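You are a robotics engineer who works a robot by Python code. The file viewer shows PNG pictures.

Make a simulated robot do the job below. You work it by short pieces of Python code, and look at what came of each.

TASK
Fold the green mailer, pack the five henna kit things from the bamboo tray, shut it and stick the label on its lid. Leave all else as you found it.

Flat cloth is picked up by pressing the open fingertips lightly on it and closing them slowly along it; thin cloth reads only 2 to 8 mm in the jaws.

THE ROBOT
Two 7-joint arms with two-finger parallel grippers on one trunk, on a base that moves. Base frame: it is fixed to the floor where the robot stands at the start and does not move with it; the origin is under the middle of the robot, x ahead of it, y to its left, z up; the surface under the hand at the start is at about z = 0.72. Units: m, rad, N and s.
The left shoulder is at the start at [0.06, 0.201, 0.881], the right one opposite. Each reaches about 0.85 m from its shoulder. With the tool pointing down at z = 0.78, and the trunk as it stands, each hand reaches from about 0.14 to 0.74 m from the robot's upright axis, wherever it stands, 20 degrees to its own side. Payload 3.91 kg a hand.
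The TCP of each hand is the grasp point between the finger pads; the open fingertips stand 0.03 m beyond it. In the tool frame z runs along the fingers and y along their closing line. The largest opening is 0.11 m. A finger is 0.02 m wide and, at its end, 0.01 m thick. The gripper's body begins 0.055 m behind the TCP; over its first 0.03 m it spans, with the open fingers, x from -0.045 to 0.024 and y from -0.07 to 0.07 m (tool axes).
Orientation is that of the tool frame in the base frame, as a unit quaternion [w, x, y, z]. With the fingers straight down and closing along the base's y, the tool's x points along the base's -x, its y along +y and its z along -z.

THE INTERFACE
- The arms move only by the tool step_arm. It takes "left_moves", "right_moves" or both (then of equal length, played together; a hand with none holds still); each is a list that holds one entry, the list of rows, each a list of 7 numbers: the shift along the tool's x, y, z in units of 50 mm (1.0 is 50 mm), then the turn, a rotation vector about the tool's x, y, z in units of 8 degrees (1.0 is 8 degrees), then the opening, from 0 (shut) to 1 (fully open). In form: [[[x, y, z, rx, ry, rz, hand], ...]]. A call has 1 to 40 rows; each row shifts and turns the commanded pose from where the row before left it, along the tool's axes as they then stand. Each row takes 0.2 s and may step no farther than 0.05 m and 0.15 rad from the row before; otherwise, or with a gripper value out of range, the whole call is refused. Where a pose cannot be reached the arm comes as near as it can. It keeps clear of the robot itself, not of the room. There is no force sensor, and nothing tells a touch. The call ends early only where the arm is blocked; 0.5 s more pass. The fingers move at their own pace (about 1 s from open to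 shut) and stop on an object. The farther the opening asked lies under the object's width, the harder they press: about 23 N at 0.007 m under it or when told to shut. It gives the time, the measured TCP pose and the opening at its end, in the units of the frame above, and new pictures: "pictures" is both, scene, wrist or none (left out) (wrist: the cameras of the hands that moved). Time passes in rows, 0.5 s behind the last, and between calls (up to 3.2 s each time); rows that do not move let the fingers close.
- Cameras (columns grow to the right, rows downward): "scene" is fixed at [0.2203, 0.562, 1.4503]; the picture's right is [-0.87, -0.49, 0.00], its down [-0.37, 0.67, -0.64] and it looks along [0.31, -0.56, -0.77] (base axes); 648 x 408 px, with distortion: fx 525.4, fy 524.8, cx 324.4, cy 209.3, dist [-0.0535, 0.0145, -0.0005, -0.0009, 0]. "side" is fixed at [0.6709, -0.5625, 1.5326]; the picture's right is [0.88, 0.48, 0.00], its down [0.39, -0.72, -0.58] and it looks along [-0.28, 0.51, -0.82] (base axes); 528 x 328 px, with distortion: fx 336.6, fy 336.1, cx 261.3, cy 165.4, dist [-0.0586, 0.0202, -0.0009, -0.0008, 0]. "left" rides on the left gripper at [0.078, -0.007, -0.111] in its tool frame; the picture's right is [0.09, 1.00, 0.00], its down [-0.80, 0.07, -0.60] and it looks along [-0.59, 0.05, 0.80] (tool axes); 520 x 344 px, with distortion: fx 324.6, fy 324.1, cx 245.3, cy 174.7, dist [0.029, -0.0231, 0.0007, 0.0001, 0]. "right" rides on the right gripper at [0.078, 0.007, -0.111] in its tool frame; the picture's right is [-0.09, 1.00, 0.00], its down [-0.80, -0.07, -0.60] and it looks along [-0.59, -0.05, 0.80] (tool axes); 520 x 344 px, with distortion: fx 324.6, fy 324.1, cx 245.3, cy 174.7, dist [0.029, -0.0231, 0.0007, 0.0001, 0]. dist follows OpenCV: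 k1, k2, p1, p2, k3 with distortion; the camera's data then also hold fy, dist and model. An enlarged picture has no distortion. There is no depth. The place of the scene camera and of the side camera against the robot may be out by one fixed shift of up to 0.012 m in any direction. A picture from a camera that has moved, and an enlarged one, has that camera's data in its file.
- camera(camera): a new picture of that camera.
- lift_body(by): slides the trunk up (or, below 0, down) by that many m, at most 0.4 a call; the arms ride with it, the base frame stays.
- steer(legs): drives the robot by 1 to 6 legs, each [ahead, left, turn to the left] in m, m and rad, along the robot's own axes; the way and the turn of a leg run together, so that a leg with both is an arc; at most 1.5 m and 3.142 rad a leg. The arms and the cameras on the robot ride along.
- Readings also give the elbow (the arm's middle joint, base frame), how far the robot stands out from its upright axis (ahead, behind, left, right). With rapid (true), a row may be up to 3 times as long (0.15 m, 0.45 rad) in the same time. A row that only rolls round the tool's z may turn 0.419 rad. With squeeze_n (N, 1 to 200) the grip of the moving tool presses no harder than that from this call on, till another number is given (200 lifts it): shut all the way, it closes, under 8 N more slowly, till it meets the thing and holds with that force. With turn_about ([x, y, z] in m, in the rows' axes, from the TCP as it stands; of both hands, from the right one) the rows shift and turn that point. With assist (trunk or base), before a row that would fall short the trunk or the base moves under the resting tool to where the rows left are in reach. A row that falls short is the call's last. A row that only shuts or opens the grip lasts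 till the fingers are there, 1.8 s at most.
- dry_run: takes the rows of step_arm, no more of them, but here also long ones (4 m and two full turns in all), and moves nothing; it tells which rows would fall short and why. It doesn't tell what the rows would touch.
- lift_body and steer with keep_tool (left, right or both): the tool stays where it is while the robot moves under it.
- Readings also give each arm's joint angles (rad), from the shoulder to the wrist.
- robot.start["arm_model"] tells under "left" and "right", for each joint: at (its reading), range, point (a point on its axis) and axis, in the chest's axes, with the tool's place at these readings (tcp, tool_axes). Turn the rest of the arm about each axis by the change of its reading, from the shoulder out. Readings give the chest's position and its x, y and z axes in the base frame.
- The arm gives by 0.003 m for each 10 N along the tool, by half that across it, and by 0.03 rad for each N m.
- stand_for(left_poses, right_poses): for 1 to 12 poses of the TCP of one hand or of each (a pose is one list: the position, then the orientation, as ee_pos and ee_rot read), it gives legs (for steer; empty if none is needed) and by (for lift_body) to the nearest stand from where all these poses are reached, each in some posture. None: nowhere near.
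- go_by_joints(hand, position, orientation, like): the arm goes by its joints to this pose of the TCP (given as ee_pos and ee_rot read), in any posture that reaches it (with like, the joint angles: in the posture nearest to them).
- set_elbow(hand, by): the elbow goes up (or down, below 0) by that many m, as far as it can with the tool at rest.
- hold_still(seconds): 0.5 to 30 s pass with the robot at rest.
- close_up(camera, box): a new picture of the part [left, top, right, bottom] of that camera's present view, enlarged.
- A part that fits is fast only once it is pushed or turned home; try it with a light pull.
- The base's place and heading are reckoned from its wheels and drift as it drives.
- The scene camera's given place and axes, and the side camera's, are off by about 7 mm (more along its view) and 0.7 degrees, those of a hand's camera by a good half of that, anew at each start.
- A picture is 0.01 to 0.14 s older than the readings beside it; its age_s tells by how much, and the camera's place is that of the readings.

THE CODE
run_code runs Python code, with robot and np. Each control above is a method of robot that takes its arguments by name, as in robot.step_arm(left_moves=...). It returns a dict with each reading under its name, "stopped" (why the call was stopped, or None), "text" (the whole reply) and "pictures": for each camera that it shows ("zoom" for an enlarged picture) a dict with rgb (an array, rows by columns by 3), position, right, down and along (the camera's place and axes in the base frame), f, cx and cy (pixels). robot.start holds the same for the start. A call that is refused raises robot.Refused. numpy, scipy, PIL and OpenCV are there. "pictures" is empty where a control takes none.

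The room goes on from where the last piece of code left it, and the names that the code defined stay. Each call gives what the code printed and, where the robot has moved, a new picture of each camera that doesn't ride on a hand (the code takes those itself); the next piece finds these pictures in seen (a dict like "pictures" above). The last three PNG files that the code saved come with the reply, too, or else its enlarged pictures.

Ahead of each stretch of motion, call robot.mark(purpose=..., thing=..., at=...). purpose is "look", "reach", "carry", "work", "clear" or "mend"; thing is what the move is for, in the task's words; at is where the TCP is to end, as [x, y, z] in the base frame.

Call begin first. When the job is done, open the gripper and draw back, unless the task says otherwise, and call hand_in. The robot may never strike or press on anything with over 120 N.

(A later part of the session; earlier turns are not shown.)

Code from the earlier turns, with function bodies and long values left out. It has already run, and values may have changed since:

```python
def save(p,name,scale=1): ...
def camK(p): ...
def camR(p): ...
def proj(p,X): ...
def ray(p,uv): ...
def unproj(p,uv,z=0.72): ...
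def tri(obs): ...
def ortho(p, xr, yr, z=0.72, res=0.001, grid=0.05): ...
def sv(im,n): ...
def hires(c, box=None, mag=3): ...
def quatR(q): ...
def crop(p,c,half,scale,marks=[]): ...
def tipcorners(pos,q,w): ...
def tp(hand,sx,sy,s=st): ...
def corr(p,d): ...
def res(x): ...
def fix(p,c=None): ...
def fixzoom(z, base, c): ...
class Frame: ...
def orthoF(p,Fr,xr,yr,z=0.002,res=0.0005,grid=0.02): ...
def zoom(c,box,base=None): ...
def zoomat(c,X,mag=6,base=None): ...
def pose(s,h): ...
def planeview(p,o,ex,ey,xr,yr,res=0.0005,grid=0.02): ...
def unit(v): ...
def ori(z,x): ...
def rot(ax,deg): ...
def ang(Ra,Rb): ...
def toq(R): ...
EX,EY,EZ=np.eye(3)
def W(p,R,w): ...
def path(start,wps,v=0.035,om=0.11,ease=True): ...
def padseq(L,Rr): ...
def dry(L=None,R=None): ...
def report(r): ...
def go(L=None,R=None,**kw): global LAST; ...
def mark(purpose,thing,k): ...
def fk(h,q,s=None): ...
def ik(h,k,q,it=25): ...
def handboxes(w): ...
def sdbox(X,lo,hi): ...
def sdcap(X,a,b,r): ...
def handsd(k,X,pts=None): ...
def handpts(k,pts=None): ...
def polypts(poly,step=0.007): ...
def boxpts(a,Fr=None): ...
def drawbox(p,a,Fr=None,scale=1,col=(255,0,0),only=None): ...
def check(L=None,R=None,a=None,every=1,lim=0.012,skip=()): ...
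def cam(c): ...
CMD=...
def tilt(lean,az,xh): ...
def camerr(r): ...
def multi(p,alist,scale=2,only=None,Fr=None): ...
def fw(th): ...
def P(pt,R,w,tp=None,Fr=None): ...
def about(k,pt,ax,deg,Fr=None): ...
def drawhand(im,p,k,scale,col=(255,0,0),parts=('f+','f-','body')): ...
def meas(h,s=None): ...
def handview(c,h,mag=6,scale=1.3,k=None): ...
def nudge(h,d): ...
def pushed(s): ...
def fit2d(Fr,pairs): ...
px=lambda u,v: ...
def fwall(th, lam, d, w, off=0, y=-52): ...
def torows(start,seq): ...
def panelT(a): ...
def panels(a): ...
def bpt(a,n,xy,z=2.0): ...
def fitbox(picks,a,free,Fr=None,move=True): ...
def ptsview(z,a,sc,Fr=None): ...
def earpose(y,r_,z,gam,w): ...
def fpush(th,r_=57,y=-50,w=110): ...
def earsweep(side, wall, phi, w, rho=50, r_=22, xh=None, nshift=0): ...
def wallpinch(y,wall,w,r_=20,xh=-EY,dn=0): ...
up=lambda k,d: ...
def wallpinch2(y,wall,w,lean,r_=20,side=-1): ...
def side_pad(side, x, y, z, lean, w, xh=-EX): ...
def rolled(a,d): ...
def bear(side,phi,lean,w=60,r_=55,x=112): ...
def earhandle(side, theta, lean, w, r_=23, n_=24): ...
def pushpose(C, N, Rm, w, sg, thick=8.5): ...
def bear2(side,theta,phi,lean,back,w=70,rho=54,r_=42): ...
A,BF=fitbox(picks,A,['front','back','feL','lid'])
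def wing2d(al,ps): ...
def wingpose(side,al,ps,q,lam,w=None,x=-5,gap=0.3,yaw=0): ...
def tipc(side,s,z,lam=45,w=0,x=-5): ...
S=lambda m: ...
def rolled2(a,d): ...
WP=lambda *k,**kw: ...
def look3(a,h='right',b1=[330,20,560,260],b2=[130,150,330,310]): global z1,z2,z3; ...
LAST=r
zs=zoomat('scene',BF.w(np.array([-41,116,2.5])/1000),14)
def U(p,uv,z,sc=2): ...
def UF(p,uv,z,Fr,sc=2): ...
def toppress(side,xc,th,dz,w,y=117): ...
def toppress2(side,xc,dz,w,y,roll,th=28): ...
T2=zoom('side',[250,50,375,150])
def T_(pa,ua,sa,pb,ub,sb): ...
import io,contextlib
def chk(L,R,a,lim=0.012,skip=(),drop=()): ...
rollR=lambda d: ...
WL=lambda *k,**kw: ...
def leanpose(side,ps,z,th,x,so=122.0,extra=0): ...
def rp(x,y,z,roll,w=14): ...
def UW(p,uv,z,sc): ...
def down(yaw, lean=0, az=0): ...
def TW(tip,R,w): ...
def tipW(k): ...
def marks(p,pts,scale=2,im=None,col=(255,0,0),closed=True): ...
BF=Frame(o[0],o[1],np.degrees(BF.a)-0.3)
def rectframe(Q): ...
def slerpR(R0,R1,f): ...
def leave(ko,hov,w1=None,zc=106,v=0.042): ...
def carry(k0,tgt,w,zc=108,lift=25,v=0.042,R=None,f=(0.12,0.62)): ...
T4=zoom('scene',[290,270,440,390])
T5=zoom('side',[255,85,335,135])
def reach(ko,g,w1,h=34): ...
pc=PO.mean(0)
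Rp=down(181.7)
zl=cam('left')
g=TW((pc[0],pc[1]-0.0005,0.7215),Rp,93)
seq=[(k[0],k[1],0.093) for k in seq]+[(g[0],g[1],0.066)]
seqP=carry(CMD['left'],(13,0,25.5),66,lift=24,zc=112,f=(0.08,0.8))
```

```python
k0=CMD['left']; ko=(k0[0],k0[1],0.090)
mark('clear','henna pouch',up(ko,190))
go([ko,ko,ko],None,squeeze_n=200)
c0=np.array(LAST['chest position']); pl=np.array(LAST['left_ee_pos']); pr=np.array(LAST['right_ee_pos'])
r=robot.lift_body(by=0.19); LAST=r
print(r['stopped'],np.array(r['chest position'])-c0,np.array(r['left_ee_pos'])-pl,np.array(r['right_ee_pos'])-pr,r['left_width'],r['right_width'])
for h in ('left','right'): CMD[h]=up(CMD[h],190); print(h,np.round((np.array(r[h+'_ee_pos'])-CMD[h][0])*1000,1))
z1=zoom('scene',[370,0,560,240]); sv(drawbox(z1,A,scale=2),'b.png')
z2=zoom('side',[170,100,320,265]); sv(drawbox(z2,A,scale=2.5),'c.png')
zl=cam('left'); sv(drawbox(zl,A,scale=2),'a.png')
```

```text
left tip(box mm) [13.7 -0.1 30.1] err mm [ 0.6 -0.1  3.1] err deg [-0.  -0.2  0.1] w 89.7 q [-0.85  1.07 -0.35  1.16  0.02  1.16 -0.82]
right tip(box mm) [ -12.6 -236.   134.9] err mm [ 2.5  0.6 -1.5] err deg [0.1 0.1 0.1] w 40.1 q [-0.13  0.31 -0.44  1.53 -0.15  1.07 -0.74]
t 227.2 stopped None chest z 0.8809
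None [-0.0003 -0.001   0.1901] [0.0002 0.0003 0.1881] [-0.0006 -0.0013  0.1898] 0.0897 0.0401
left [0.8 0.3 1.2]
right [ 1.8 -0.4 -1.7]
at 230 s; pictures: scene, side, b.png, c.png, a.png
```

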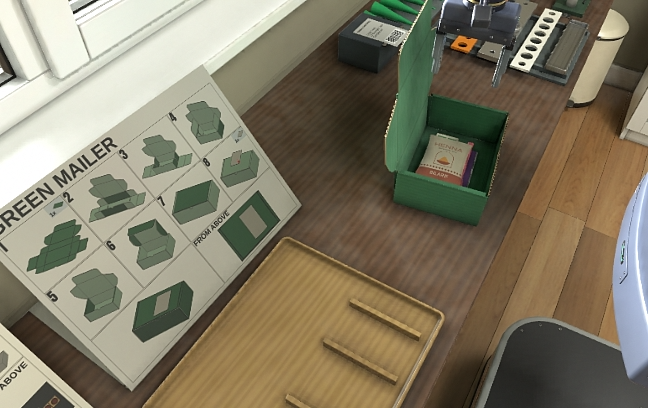

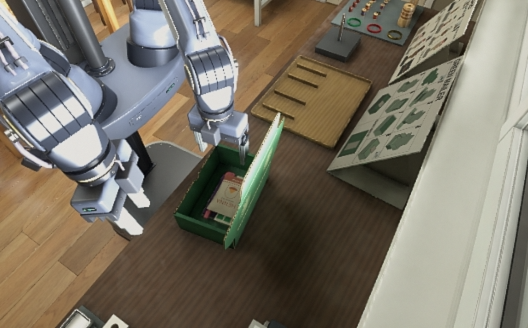

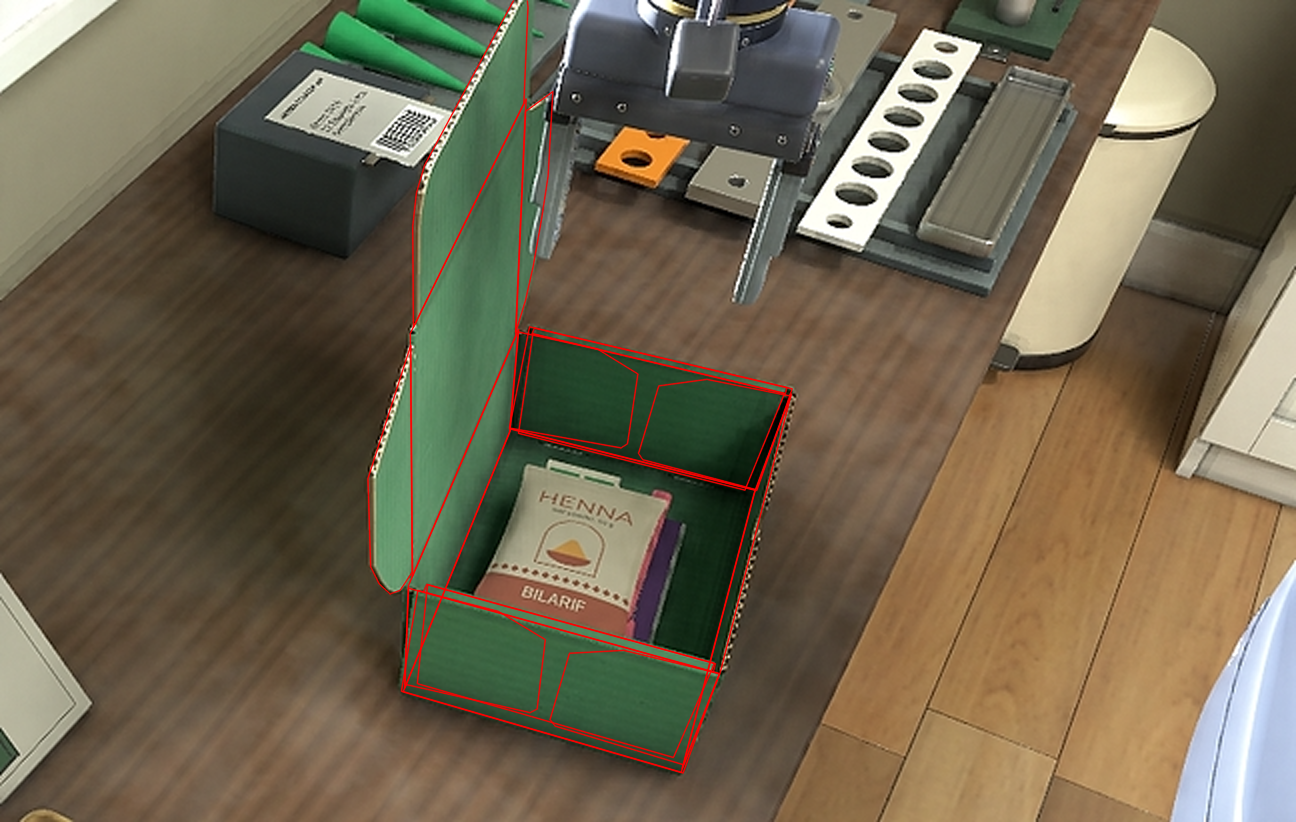

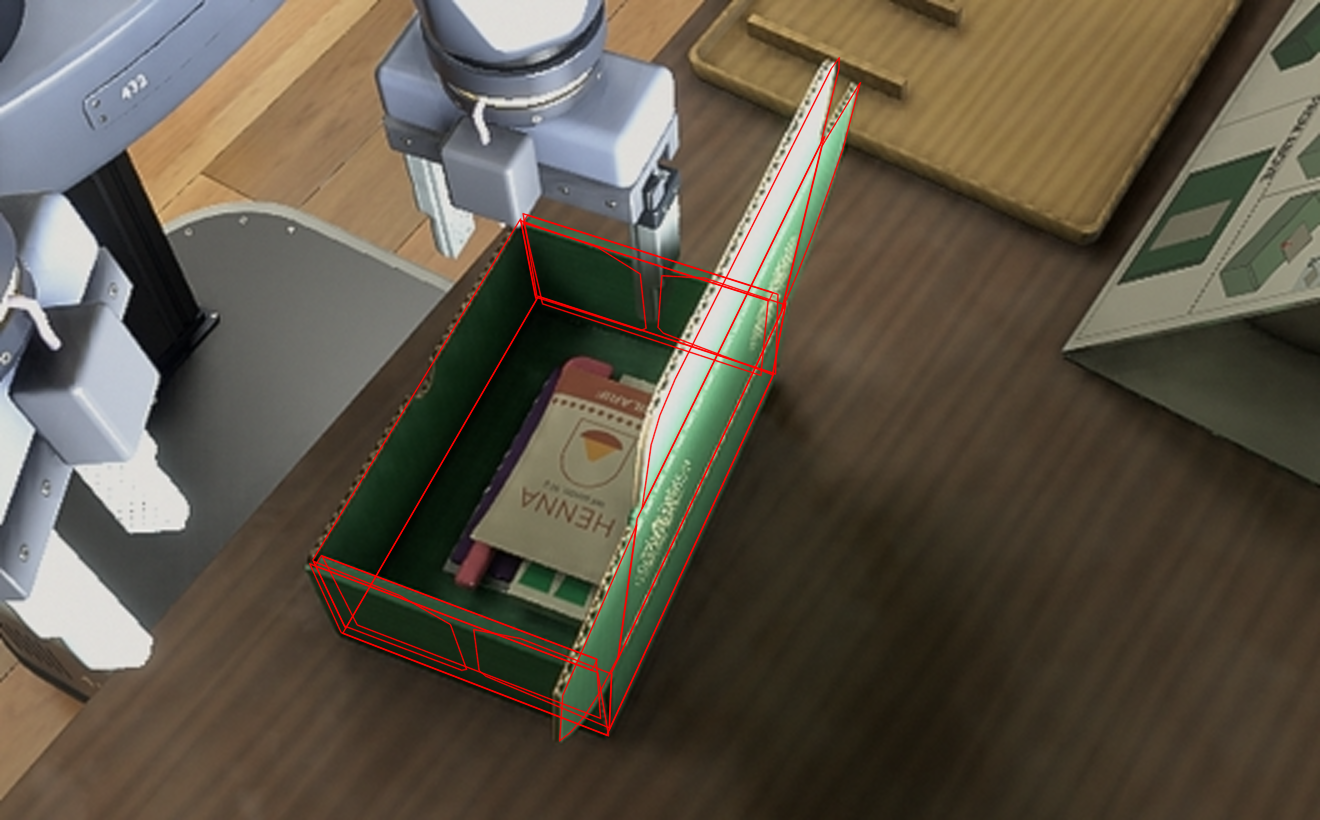

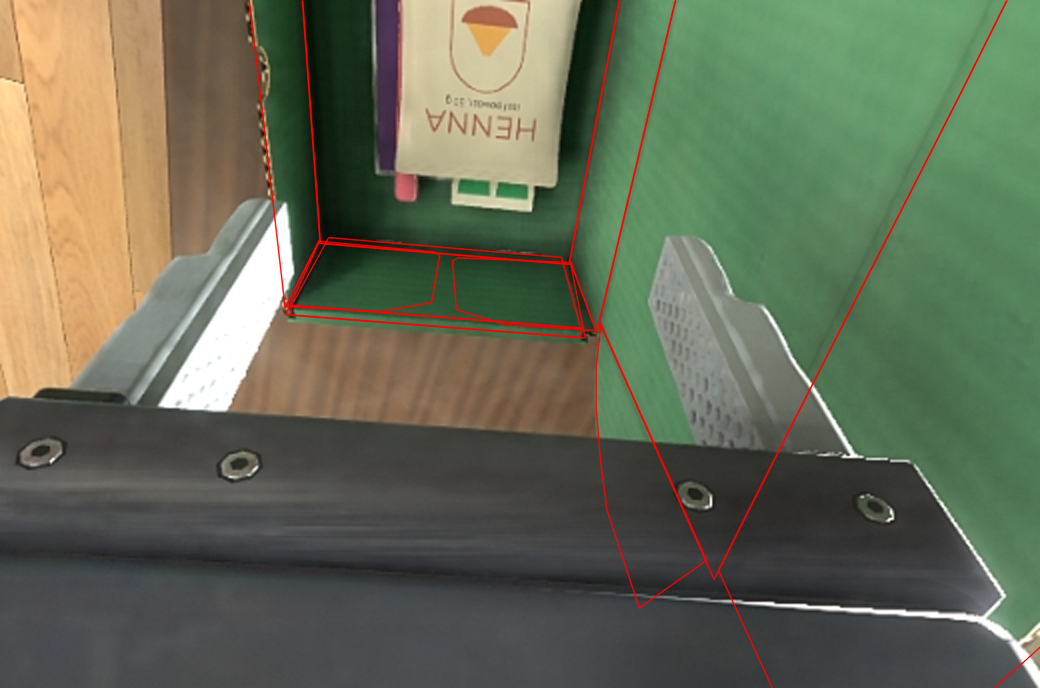

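```python
def ray(p,uv,sc):
    a_=unproj(p,np.array(uv,float)/sc,0.70)[0]; b_=unproj(p,np.array(uv,float)/sc,0.80)[0]
    a_,b_=BF.l(a_)*1000,BF.l(b_)*1000; return b_,(a_-b_)/np.linalg.norm(a_-b_)
def lidframe(a):
    be=np.radians(a['back']); H=np.array([77+78*np.cos(be),0,1.25+78*np.sin(be)]); t=np.radians(a['back']+a['lid'])
    return H,np.array([np.cos(t),0,np.sin(t)]),np.array([-np.sin(t),0,np.cos(t)])
def onlid(p,uv,sc,a,off=1.25):
    H,u,n=lidframe(a); o,d=ray(p,uv,sc); s=(off-(o-H)@n)/(d@n); X=o+s*d; return np.round([(X-H)@u,X[1]],1)
zq=zoom('left',[390,0,520,190]); save(zq,'a.png',2)
for ld in (-2,-1.5,-1): print(ld,[onlid(zl,uv,2,dict(A,lid=ld)).tolist() for uv in ((950,10),(880,178),(812,335))])
zs=zoom('scene',[375,40,455,180]); save(zs,'b.png',2)
zd=zoom('side',[205,185,265,260]); save(zd,'c.png',2.5)
```

```text
Traceback (most recent call last):
  File "code129", line 11, in <module>
    for ld in (-2,-1.5,-1): print(ld,[onlid(zl,uv,2,dict(A,lid=ld)).tolist() for uv in ((950,10),(880,178),(812,335))])
                                      ~~~~~^^^^^^^^^^^^^^^^^^^^^^^^
  File "code129", line 9, in onlid
    H,u,n=lidframe(a); o,d=ray(p,uv,sc); s=(off-(o-H)@n)/(d@n); X=o+s*d; return np.round([(X-H)@u,X[1]],1)
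                           ~~~^^^^^^^^^
  File "code129", line 3, in ray
    a_=unproj(p,np.array(uv,float)/sc,0.70)[0]; b_=unproj(p,np.array(uv,float)/sc,0.80)[0]
       ~~~~~~^^^^^^^^^^^^^^^^^^^^^^^^^^^^^^
  File "code5", line 20, in unproj
    v=ray(p,uv); o=np.array(p['position']); t=(z-o[2])/v[:,2]; return o+v*t[:,None]
TypeError: ray() missing 1 required positional argument: 'sc'
at 230 s; pictures: a.png
```

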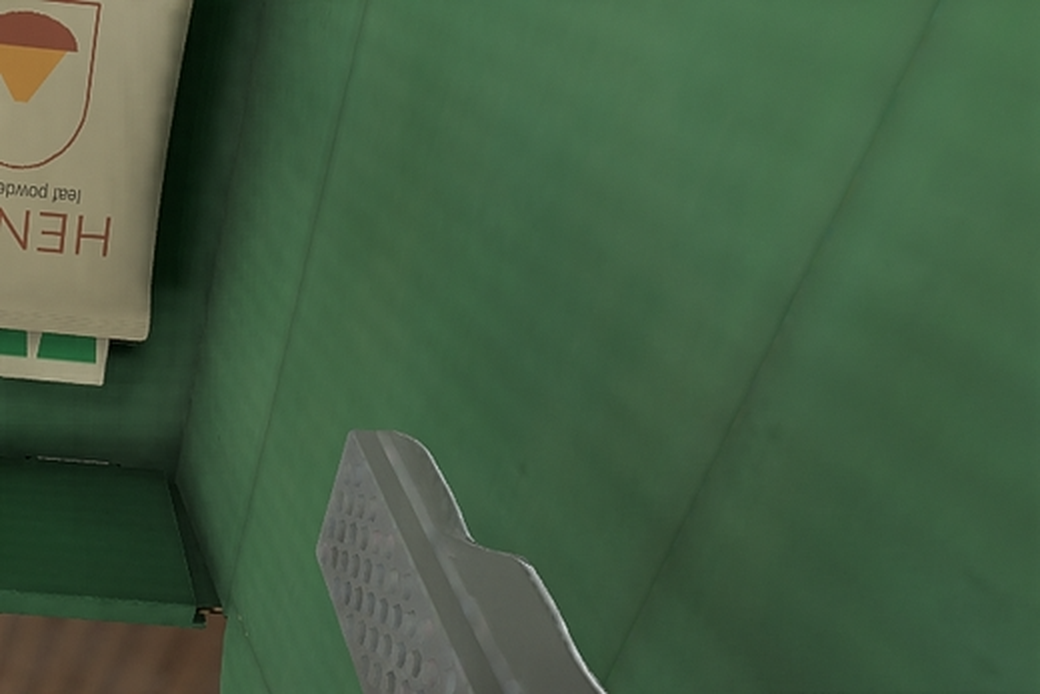

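```python
import cv2
print({k:(v if k!='rgb' else v.shape) for k,v in zl.items()})
def ray(p,uv):
    uv=np.array(uv,float).reshape(-1,2); K=np.array([[p['f'],0,p['cx']],[0,p.get('fy',p['f']),p['cy']],[0,0,1.0]])
    d=np.array(p.get('dist',None) if p.get('dist',None) is not None else [0,0,0,0,0],float)
    n=cv2.undistortPoints(uv.reshape(-1,1,2),K,d).reshape(-1,2)
    v=n[:,:1]*np.array(p['right'])+n[:,1:]*np.array(p['down'])+np.array(p['along']); return v/np.linalg.norm(v,axis=1,keepdims=True)
print(UW(T2,(713,92),0.7393,3),'(0.2978,0.4502)', T_(T4,(303,123),2,T5,(943,630),2.5)[0],'(0.4534,0.1684,0.7296)')
X=unproj(zl,np.array([500.,20]),0.8)[0]; print(proj(zl,X))
def rayB(p,uv,sc):
    o=BF.l(np.array(p['position'],float))*1000; return o,BF.R.T@ray(p,np.array(uv,float)/sc)[0]
def onlid(p,uv,sc,a,off=1.25):
    H,u,n=lidframe(a); o,d=rayB(p,uv,sc); s=(off-(o-H)@n)/(d@n); X=o+s*d; return np.round([(X-H)@u,X[1]],1)
for ld in (-2,-1.5,-1): print(ld,[onlid(zq,uv,2,dict(A,lid=ld)).tolist() for uv in ((937,5),(790,305),(612,675),(365,5),(232,600))])
zs=zoom('scene',[375,40,455,180]); save(zs,'b.png',2)
zd=zoom('side',[205,185,265,260]); save(zd,'c.png',2.5)
```

```text
{'position': array([ 0.358 , -0.1263,  1.0772]), 'right': array([ 0.9758,  0.2182, -0.0008]), 'down': array([ 0.1753, -0.7818,  0.5984]), 'along': array([ 0.1299, -0.5841, -0.8012]), 'f': 324.6, 'cx': 245.3, 'cy': 174.7, 'fy': 324.1, 'dist': array([ 0.029 , -0.0231,  0.0007,  0.0001,  0.    ]), 'model': 'radial', 'age_s': 0.033, 'rgb': (344, 520, 3), 'cam': 'left'}
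[0.2978 0.4502 0.7393] (0.2978,0.4502) [0.4534 0.1684 0.7296] (0.4534,0.1684,0.7296)
[499.9632  19.9936]
-2 [[150.3, 63.0], [150.4, 32.5], [151.2, -20.9], [5.0, 39.1], [10.1, -107.9]]
-1.5 [[151.8, 63.2], [151.9, 33.0], [152.7, -19.7], [5.1, 39.1], [10.3, -107.8]]
-1 [[153.4, 63.3], [153.5, 33.5], [154.3, -18.4], [5.2, 39.1], [10.6, -107.6]]
at 230 s; pictures: b.png, c.png
```

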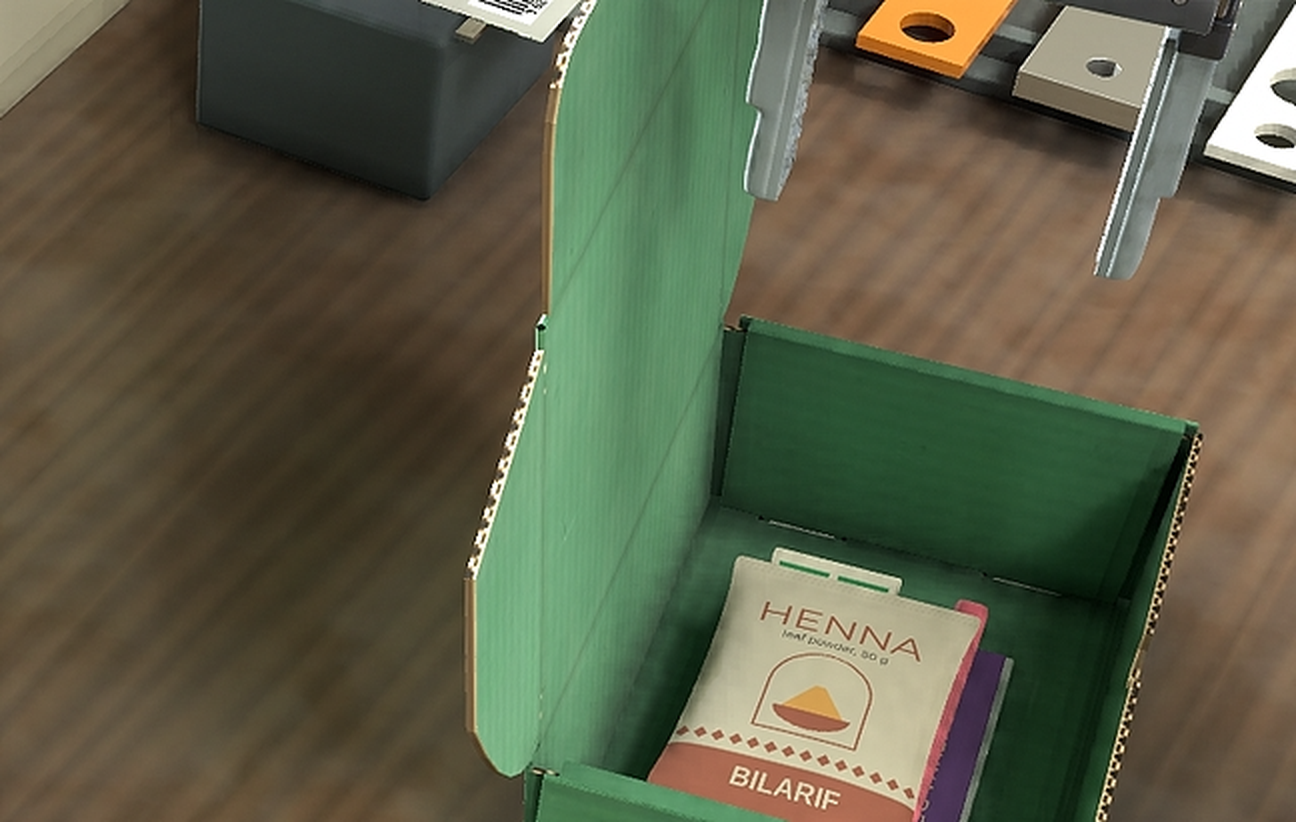

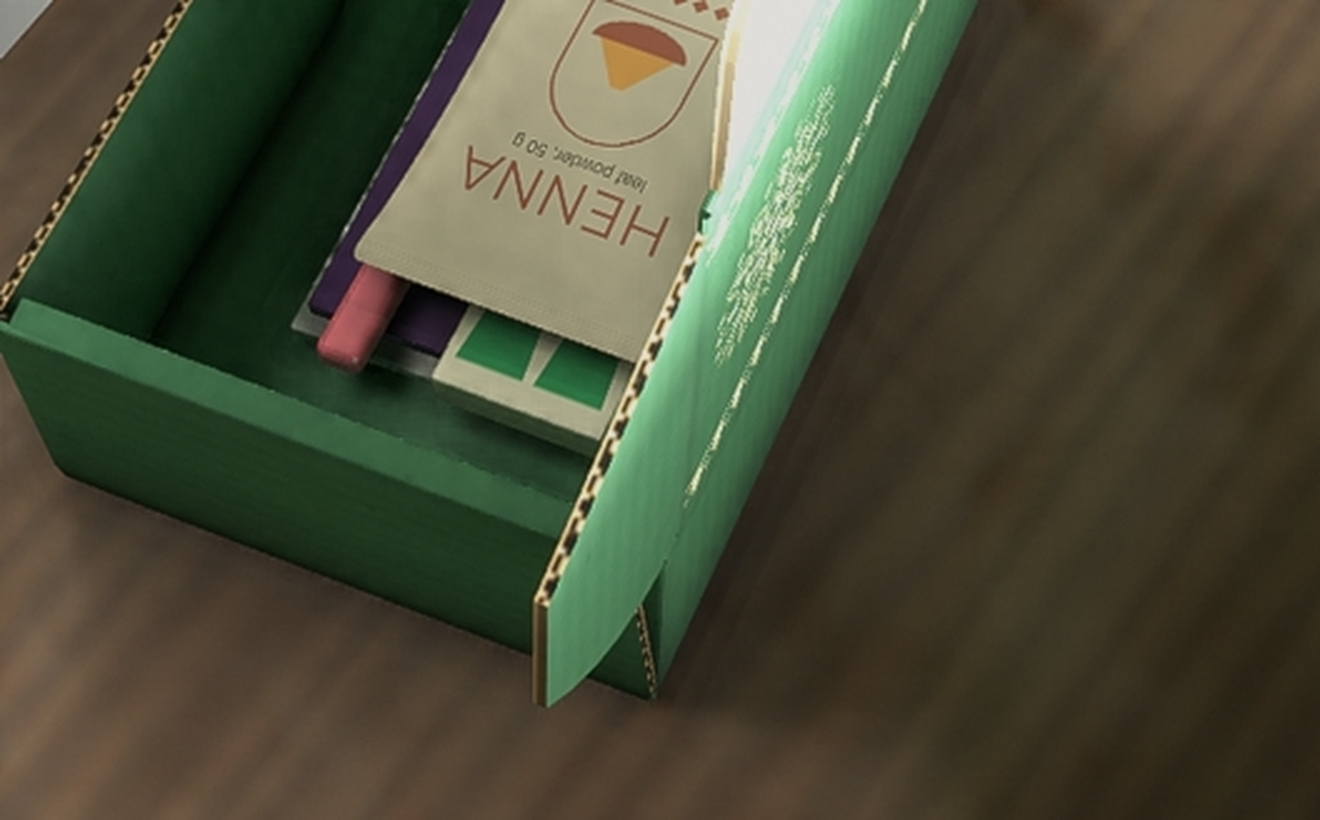

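```python
A['lid']=-1.5
def hingeframe(kind,pos,a=None):
    H,u,n=lidframe(a or A)
    if kind=='tuck': return H+152*u+pos*EY,-u,n,EY*0
    s=1 if kind=='dustL' else -1
    return H+pos*u+s*109.5*EY,-s*EY,n,u
def handpose(kind,pos,Ta,Tb,w,lam,sl,camdir,a=None):
    # (Ta,Tb): front finger's leading pad corner, in the plane across the hinge
    O,ad,bd,hd=hingeframe(kind,pos,a); l=np.radians(lam); s=np.radians(sl)
    ah=np.cos(l)*ad-np.sin(l)*bd; bh=np.sin(l)*ad+np.cos(l)*bd
    z=np.cos(s)*ah-np.sin(s)*hd; lead=np.sin(s)*ah+np.cos(s)*hd
    x=np.cross(bh,z); y=bh
    if x@camdir<0: x,y=-x,-y
    tip=O+Ta*ad+Tb*bd-bh*w/2-(8*lead if sl>0 else 0)
    return P(tip,np.column_stack([x,y,z]),w)
def rollpose(kind,pos,th,lam=0,sl=0,R0=47,wmin=0,gap=0,w=None,a=None):
    camdir={'tuck':-EY,'dustL':EY-EZ,'dustR':-EY-EZ}[kind]
    l=np.radians(lam); t=np.radians(th); ah=np.array([np.cos(l),-np.sin(l)]); bh=np.array([np.sin(l),np.cos(l)])
    e=np.array([-np.cos(t),np.sin(t)]); N=np.array([np.sin(t),np.cos(t)]); cs=np.cos(np.radians(sl))
    pr=[(0,0),(0,6),(-1.2,8.8),(-4,10)]+([(-18*cs,15),(-26,15)] if th-lam<40 else [])
    pr=[p_[0]*ah+p_[1]*bh for p_ in pr]; h=max(p_@N for p_ in pr)
    pc_=(-1.2*ah+8.8*bh)@e if th-lam<90 else 8.8
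    T=(R0-pc_)*e-(1.25+h+gap)*N
    if w is None:
        w=wmin
        if T[0]>-12: w=max(w,(T[1]+1.9)/np.cos(l),T@bh+1.9)
    return handpose(kind,pos,T[0],T[1],w,lam,sl,camdir,a)
def lidpinch(side,l,yin,w,sl=45,lam=0):
    return handpose('dustL' if side>0 else 'dustR',l,109.5-yin,w/2,w,lam,sl,side*EY-EZ)
tipB=lambda k: np.round(BF.l(tipW(k))*1000,1)
def feas(h,ks):
    L=ks if h=='left' else None; R=ks if h=='right' else None
    f=io.StringIO()
    with contextlib.redirect_stdout(f): check(L,R,A,1,0.0,())
    return f.getvalue().split('\n')[0]
for th,lam in ((0,10),(20,10),(45,9),(70,6),(90,3),(110,0),(130,0),(150,0),(168,0)):
    k=rollpose('tuck',10,th,lam,wmin=42 if th<=90 else 0); print(th,tipB(k),round(k[2]*1000,1),chk(None,[k],dict(A,tuck=th),0.008,drop=('left/',)))
kb=lidpinch(1,103,84,0); print(tipB(kb),chk([lidpinch(1,103,84,3)],None,A,0.015,drop=('right/',)))
```

```text
0 [147.7  10.  276. ] 42.0 ['hands/wrist -31.7@0', 'hands/fore -25.8@0', 'right/F+/tuck 0.9@0', 'hands/body 1.6@0']
20 [124.2  10.  277.3] 42.0 ['hands/wrist -25.4@0', 'hands/fore -23.8@0', 'hands/body -11.9@0', 'right/F+/tuck 2.5@0', 'right/f+/tuck 3.3@0', 'hands/F+ 4.0@0']
45 [102.5  10.  267.6] 42.0 ['hands/wrist -35.8@0', 'hands/fore -31.6@0', 'hands/body -20.5@0', 'hands/F+ -17.3@0', 'right/f+/tuck 0.5@0', 'hands/pod 3.3@0', 'hands/stalk 4.9@0']
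70 [ 89.3  10.  250.6] 42.0 ['hands/wrist -47.5@0', 'hands/fore -44.9@0', 'hands/body -32.0@0', 'hands/F+ -14.7@0', 'hands/stalk -1.6@0', 'hands/pod 0.0@0', 'right/f+/tuck 1.0@0', 'hands/f+ 7.3@0']
90 [ 84.2  10.  234.6] 42.0 ['hands/wrist -59.0@0', 'hands/fore -53.0@0', 'hands/body -32.0@0', 'hands/F+ -17.5@0', 'hands/f+ -7.7@0', 'hands/pod 0.0@0', 'hands/stalk 0.7@0', 'right/f+/tuck 2.5@0', 'right/f-/lid 6.4@0', 'right/f-/tuck 6.4@0']
110 [ 82.6  10.  220.1] 38.2 ['hands/fore -57.7@0', 'hands/wrist -55.1@0', 'hands/body -32.0@0', 'hands/F+ -16.6@0', 'hands/f+ -14.3@0', 'hands/pod 0.4@0', 'right/f-/tuck 1.9@0', 'right/f-/lid 1.9@0', 'right/f+/tuck 2.9@0', 'hands/stalk 7.5@0', 'right/F-/lid 7.8@0', 'right/F-/tuck 7.8@0']
130 [ 84.3  10.  208.1] 32.0 ['hands/fore -52.8@0', 'hands/wrist -51.5@0', 'hands/body -32.0@0', 'hands/F+ -14.6@0', 'hands/f+ -12.7@0', 'hands/pod 1.8@0', 'right/f-/lid 1.9@0', 'right/F-/lid 1.9@0', 'right/F-/tuck 1.9@0', 'right/f+/tuck 2.8@0', 'right/f-/tuck 4.5@0']
150 [ 88.2  10.  198.8] 22.1 ['hands/fore -54.1@0', 'hands/wrist -53.6@0', 'hands/body -32.0@0', 'hands/F+ -14.6@0', 'hands/f+ -13.4@0', 'right/f-/lid 1.9@0', 'right/F-/tuck 1.9@0', 'right/F-/lid 1.9@0', 'right/f+/tuck 2.3@0', 'hands/pod 4.2@0']
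168 [ 93.2  10.  193.5] 11.1 ['hands/fore -56.3@0', 'hands/wrist -54.2@0', 'hands/body -32.0@0', 'hands/F+ -12.6@0', 'hands/f+ -2.8@0', 'right/f+/tuck 1.7@0', 'right/f-/lid 1.9@0', 'right/F-/lid 1.9@0', 'right/F-/tuck 1.9@0', 'right/F+/tuck 6.7@0', 'right/f-/tuck 6.9@0']
[ 94.8  89.7 175.7] ['left/F-/dustL 1.5@0', 'left/f-/lid 1.5@0', 'left/F-/lid 1.5@0', 'left/f+/lid 1.5@0', 'left/F+/dustL 1.5@0', 'left/F+/lid 1.5@0', 'left/f-/dustL 1.6@0', 'left/f+/dustL 1.6@0']
at 230 s; pictures: none, as the robot has not moved
```

```python
def back(k,d): return (k[0]-k[1][:,2]*d/1000,k[1],k[2])
def setw(k,w): return (k[0],k[1],w/1000)
def shiftB(k,v): return (k[0]+BF.R@np.array(v,float)/1000,k[1],k[2])
def padto(a,n): return a+[a[-1]]*(n-len(a))
kb=lidpinch(1,103,84,30)
l0=CMD['left']
wl=[P((22,95,228),BF.R.T@slerpR(l0[1],kb[1],0.5),60),shiftB(back(kb,80),(-12,0,0)),back(kb,45),kb+(0.02,)]
L5=path(l0,wl,v=0.035); L5+=[setw(kb,0)]*3
r0=CMD['right']; ks=rollpose('tuck',10,0,10,wmin=42,gap=4)
wr=[P((45,-150,327),BF.R.T@slerpR(r0[1],ks[1],0.62),42),shiftB(up(ks,46),(-8,-35,0)),shiftB(up(ks,14),(2,-3,0)),ks]
R5=path(r0,wr,v=0.03)
print(len(L5),len(R5)); n=max(len(L5),len(R5)); L5=padto(L5,n); R5=[r0]*(n-len(R5))+R5
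print([tipB(k).round().tolist() for k in L5]); print([tipB(k).round().tolist() for k in R5])
check(L5,R5,A,1,0.015); dry(L5,R5)
```

```text
14 15
[[14.0, 18.0, 218.0], [17.0, 46.0, 222.0], [20.0, 76.0, 226.0], [23.0, 99.0, 228.0], [36.0, 119.0, 230.0], [58.0, 135.0, 232.0], [80.0, 145.0, 232.0], [95.0, 139.0, 224.0], [98.0, 115.0, 201.0], [96.0, 98.0, 184.0], [95.0, 90.0, 176.0], [95.0, 90.0, 176.0], [95.0, 90.0, 176.0], [95.0, 90.0, 176.0], [95.0, 90.0, 176.0]]
[[-12.0, -232.0, 325.0], [-7.0, -225.0, 326.0], [0.0, -214.0, 326.0], [9.0, -200.0, 326.0], [20.0, -185.0, 327.0], [31.0, -170.0, 327.0], [42.0, -154.0, 327.0], [56.0, -136.0, 327.0], [75.0, -116.0, 326.0], [96.0, -92.0, 326.0], [117.0, -68.0, 325.0], [134.0, -44.0, 323.0], [145.0, -22.0, 321.0], [152.0, 0.0, 302.0], [152.0, 10.0, 276.0]]
rows 15 joint margin {'left': [np.float64(0.94), 6, 0], 'right': [np.float64(0.59), 6, 12]} end q {'left': [-0.05, 0.97, 0.07, 1.39, 0.54, 0.81, -1.69], 'right': [-0.35, 0.94, -0.17, 0.93, -0.22, 1.31, -1.4]}
  near: left/F-/dustL -0.0@11, left/f-/lid -0.0@11, left/F-/lid -0.0@11, left/f+/lid -0.0@11, left/F+/dustL -0.0@11, left/F+/lid 0.0@11, left/f+/dustL 0.5@11, left/f-/dustL 0.5@11, right/F+/tuck 4.9@14, right/f+/tuck 11.9@13
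dry 15 rows: every row is in reach
at 230 s; pictures: scene, side
```

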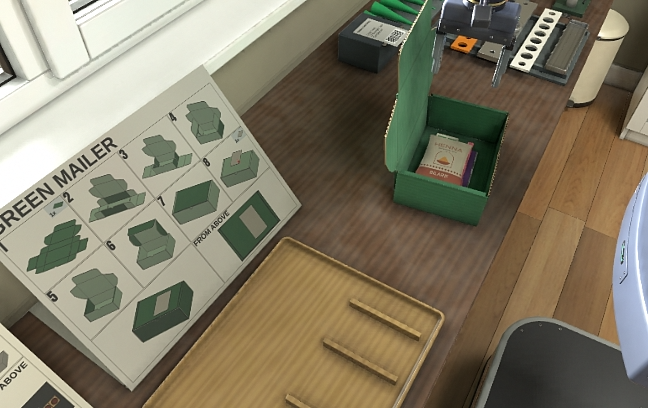

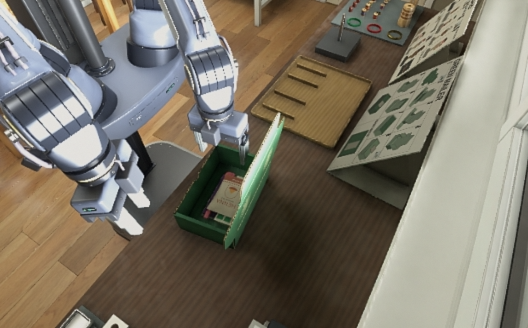

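```python
mark('reach','lid of the green mailer',ks)
go(L5,R5)
zr=cam('right'); sv(drawbox(zr,A,scale=2),'a.png')
zl=cam('left'); sv(drawbox(zl,A,scale=2),'b.png')
z2=zoom('side',[170,70,340,265]); sv(drawbox(z2,A,scale=2.5),'c.png')
```

```text
left tip(box mm) [ 96.9  91.3 181.2] err mm [1.8 0.7 4.3] err deg [-0.4 -0.3  0.1] w 2.9 q [-0.05  0.96  0.08  1.4   0.54  0.81 -1.7 ]
right tip(box mm) [151.8  10.3 275.5] err mm [ 0.3  0.3 -1.6] err deg [0.  0.2 0.3] w 41.9 q [-0.34  0.93 -0.14  0.94 -0.24  1.31 -1.39]
t 234.3 stopped None chest z 1.071
at 234 s; pictures: scene, side, a.png, b.png, c.png
```

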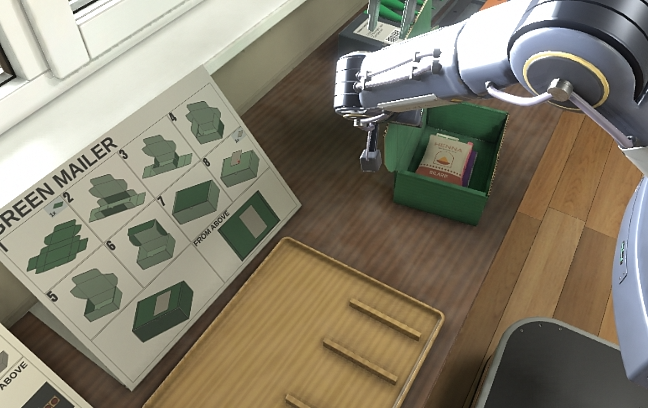

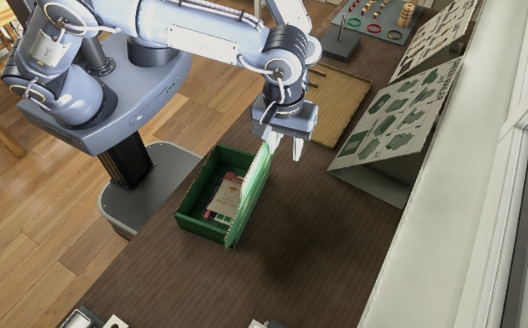

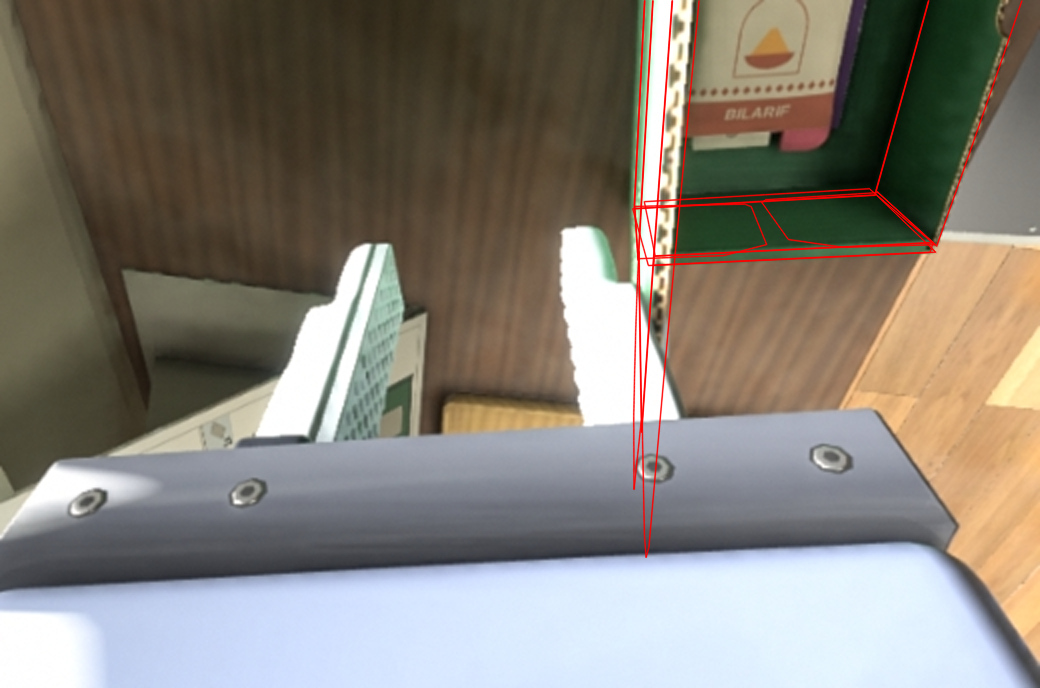

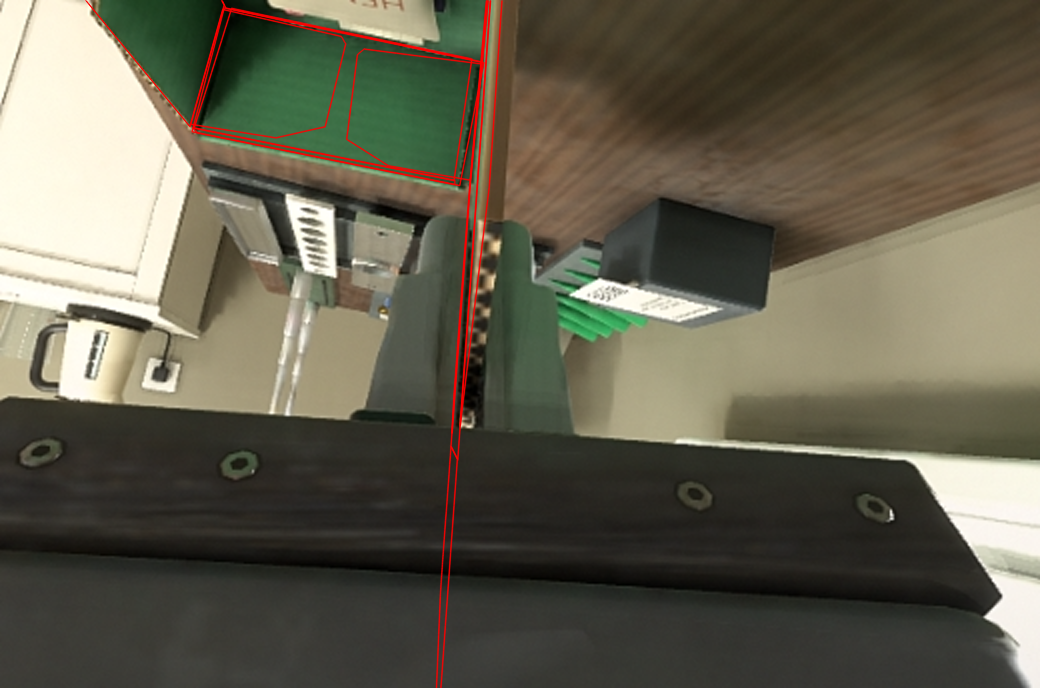

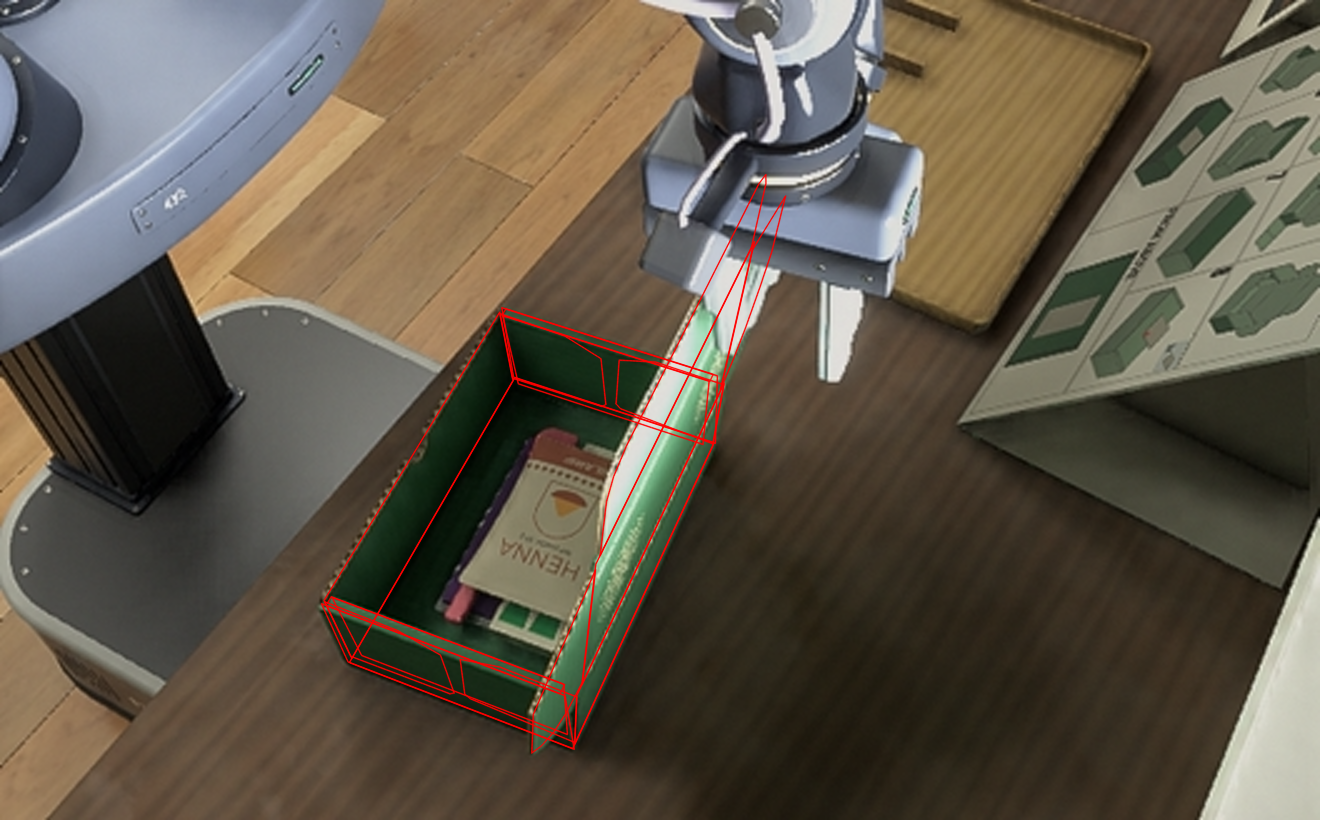

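```python
ths=[0,8,18,30,42,54,66,78,90,101,112,123,134,145,155,163,168]
lamf=lambda t:np.interp(t,[0,30,70,110],[10,10,6,0])
def rollseq(kind,pos,ths,lamf,sl=0,w0=42,hold=6,wend=7):
    ks=[rollpose(kind,pos,t,lamf(t),sl,wmin=w0 if t<=90 else 0) for t in ths]
    ws=[k[2] for k in ks]; ws[-1]=wend/1000
    ws=[w if t<=112 else (w+w2)/2 for t,w,w2 in zip(ths,ws,ws[1:]+[ws[-1]])]
    ks=[(k[0],k[1],w) for k,w in zip(ks,ws)]; return ks+[ks[-1]]*hold
R6=rollseq('tuck',10,ths,lamf,hold=7)
kb0=CMD['left']; kout=setw(back(kb0,40),10)
L6=[kb0]*8+[setw(kb0,10)]*2+[setw(back(kb0,d),10) for d in (10,24,36)]+[kout]
L6=padto(L6,len(R6)); print(len(R6),[round(k[2]*1000) for k in R6])
for i in (8,11,12,13,14,16): print(ths[i],chk([L6[i]],[R6[i]],dict(A,tuck=ths[i]),0.02,drop=('right/f','right/F','/dustL','/lid')))
dry(L6,R6)
mark('work','tuck flap of the green mailer',R6[-1])
go(L6,R6)
a=dict(A,tuck=168)
zr=cam('right'); sv(drawbox(zr,a,scale=2),'a.png')
z1=zoom('scene',[370,0,560,240]); sv(drawbox(z1,a,scale=2),'b.png')
z2=zoom('side',[170,100,320,265]); sv(drawbox(z2,a,scale=2.5),'c.png')
```

```text
24 [42, 42, 42, 42, 42, 42, 42, 42, 42, 40, 38, 32, 28, 22, 17, 11, 7, 7, 7, 7, 7, 7, 7, 7]
90 ['left/F-/tuck 17.3@0', 'left/F+/tuck 18.0@0']
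123 ['left/F-/tuck 9.0@0', 'left/f-/tuck 9.9@0', 'left/F+/tuck 18.0@0', 'left/f+/tuck 19.0@0']
134 ['left/f-/tuck 6.8@0', 'left/F-/tuck 16.7@0', 'left/f+/tuck 17.5@0', 'left/F+/tuck 19.0@0']
145 ['left/f-/tuck 6.9@0', 'left/f+/tuck 16.3@0', 'left/F-/tuck 19.3@0']
155 ['left/f-/tuck 7.3@0', 'left/f+/tuck 14.1@0', 'left/F-/tuck 19.5@0']
168 ['left/f-/tuck 8.0@0', 'left/f+/tuck 11.2@0', 'left/F-/tuck 19.7@0']
dry 24 rows: every row is in reach
left tip(box mm) [ 98.7 119.4 209. ] err mm [0.5 0.4 4.1] err deg [-0.2 -0.2 -0.2] w 9.5 q [-0.04  0.88  0.04  1.41  0.54  0.89 -1.7 ]
right tip(box mm) [ 93.   11.6 195.9] err mm [-0.2  1.4  0.9] err deg [ 0.3  0.4 -0.2] w 7.9 q [-0.31  0.96 -0.16  1.14 -0.21  1.24 -1.38]
t 239.3 stopped None chest z 1.0705
at 239 s; pictures: scene, side, a.png, b.png, c.png
```

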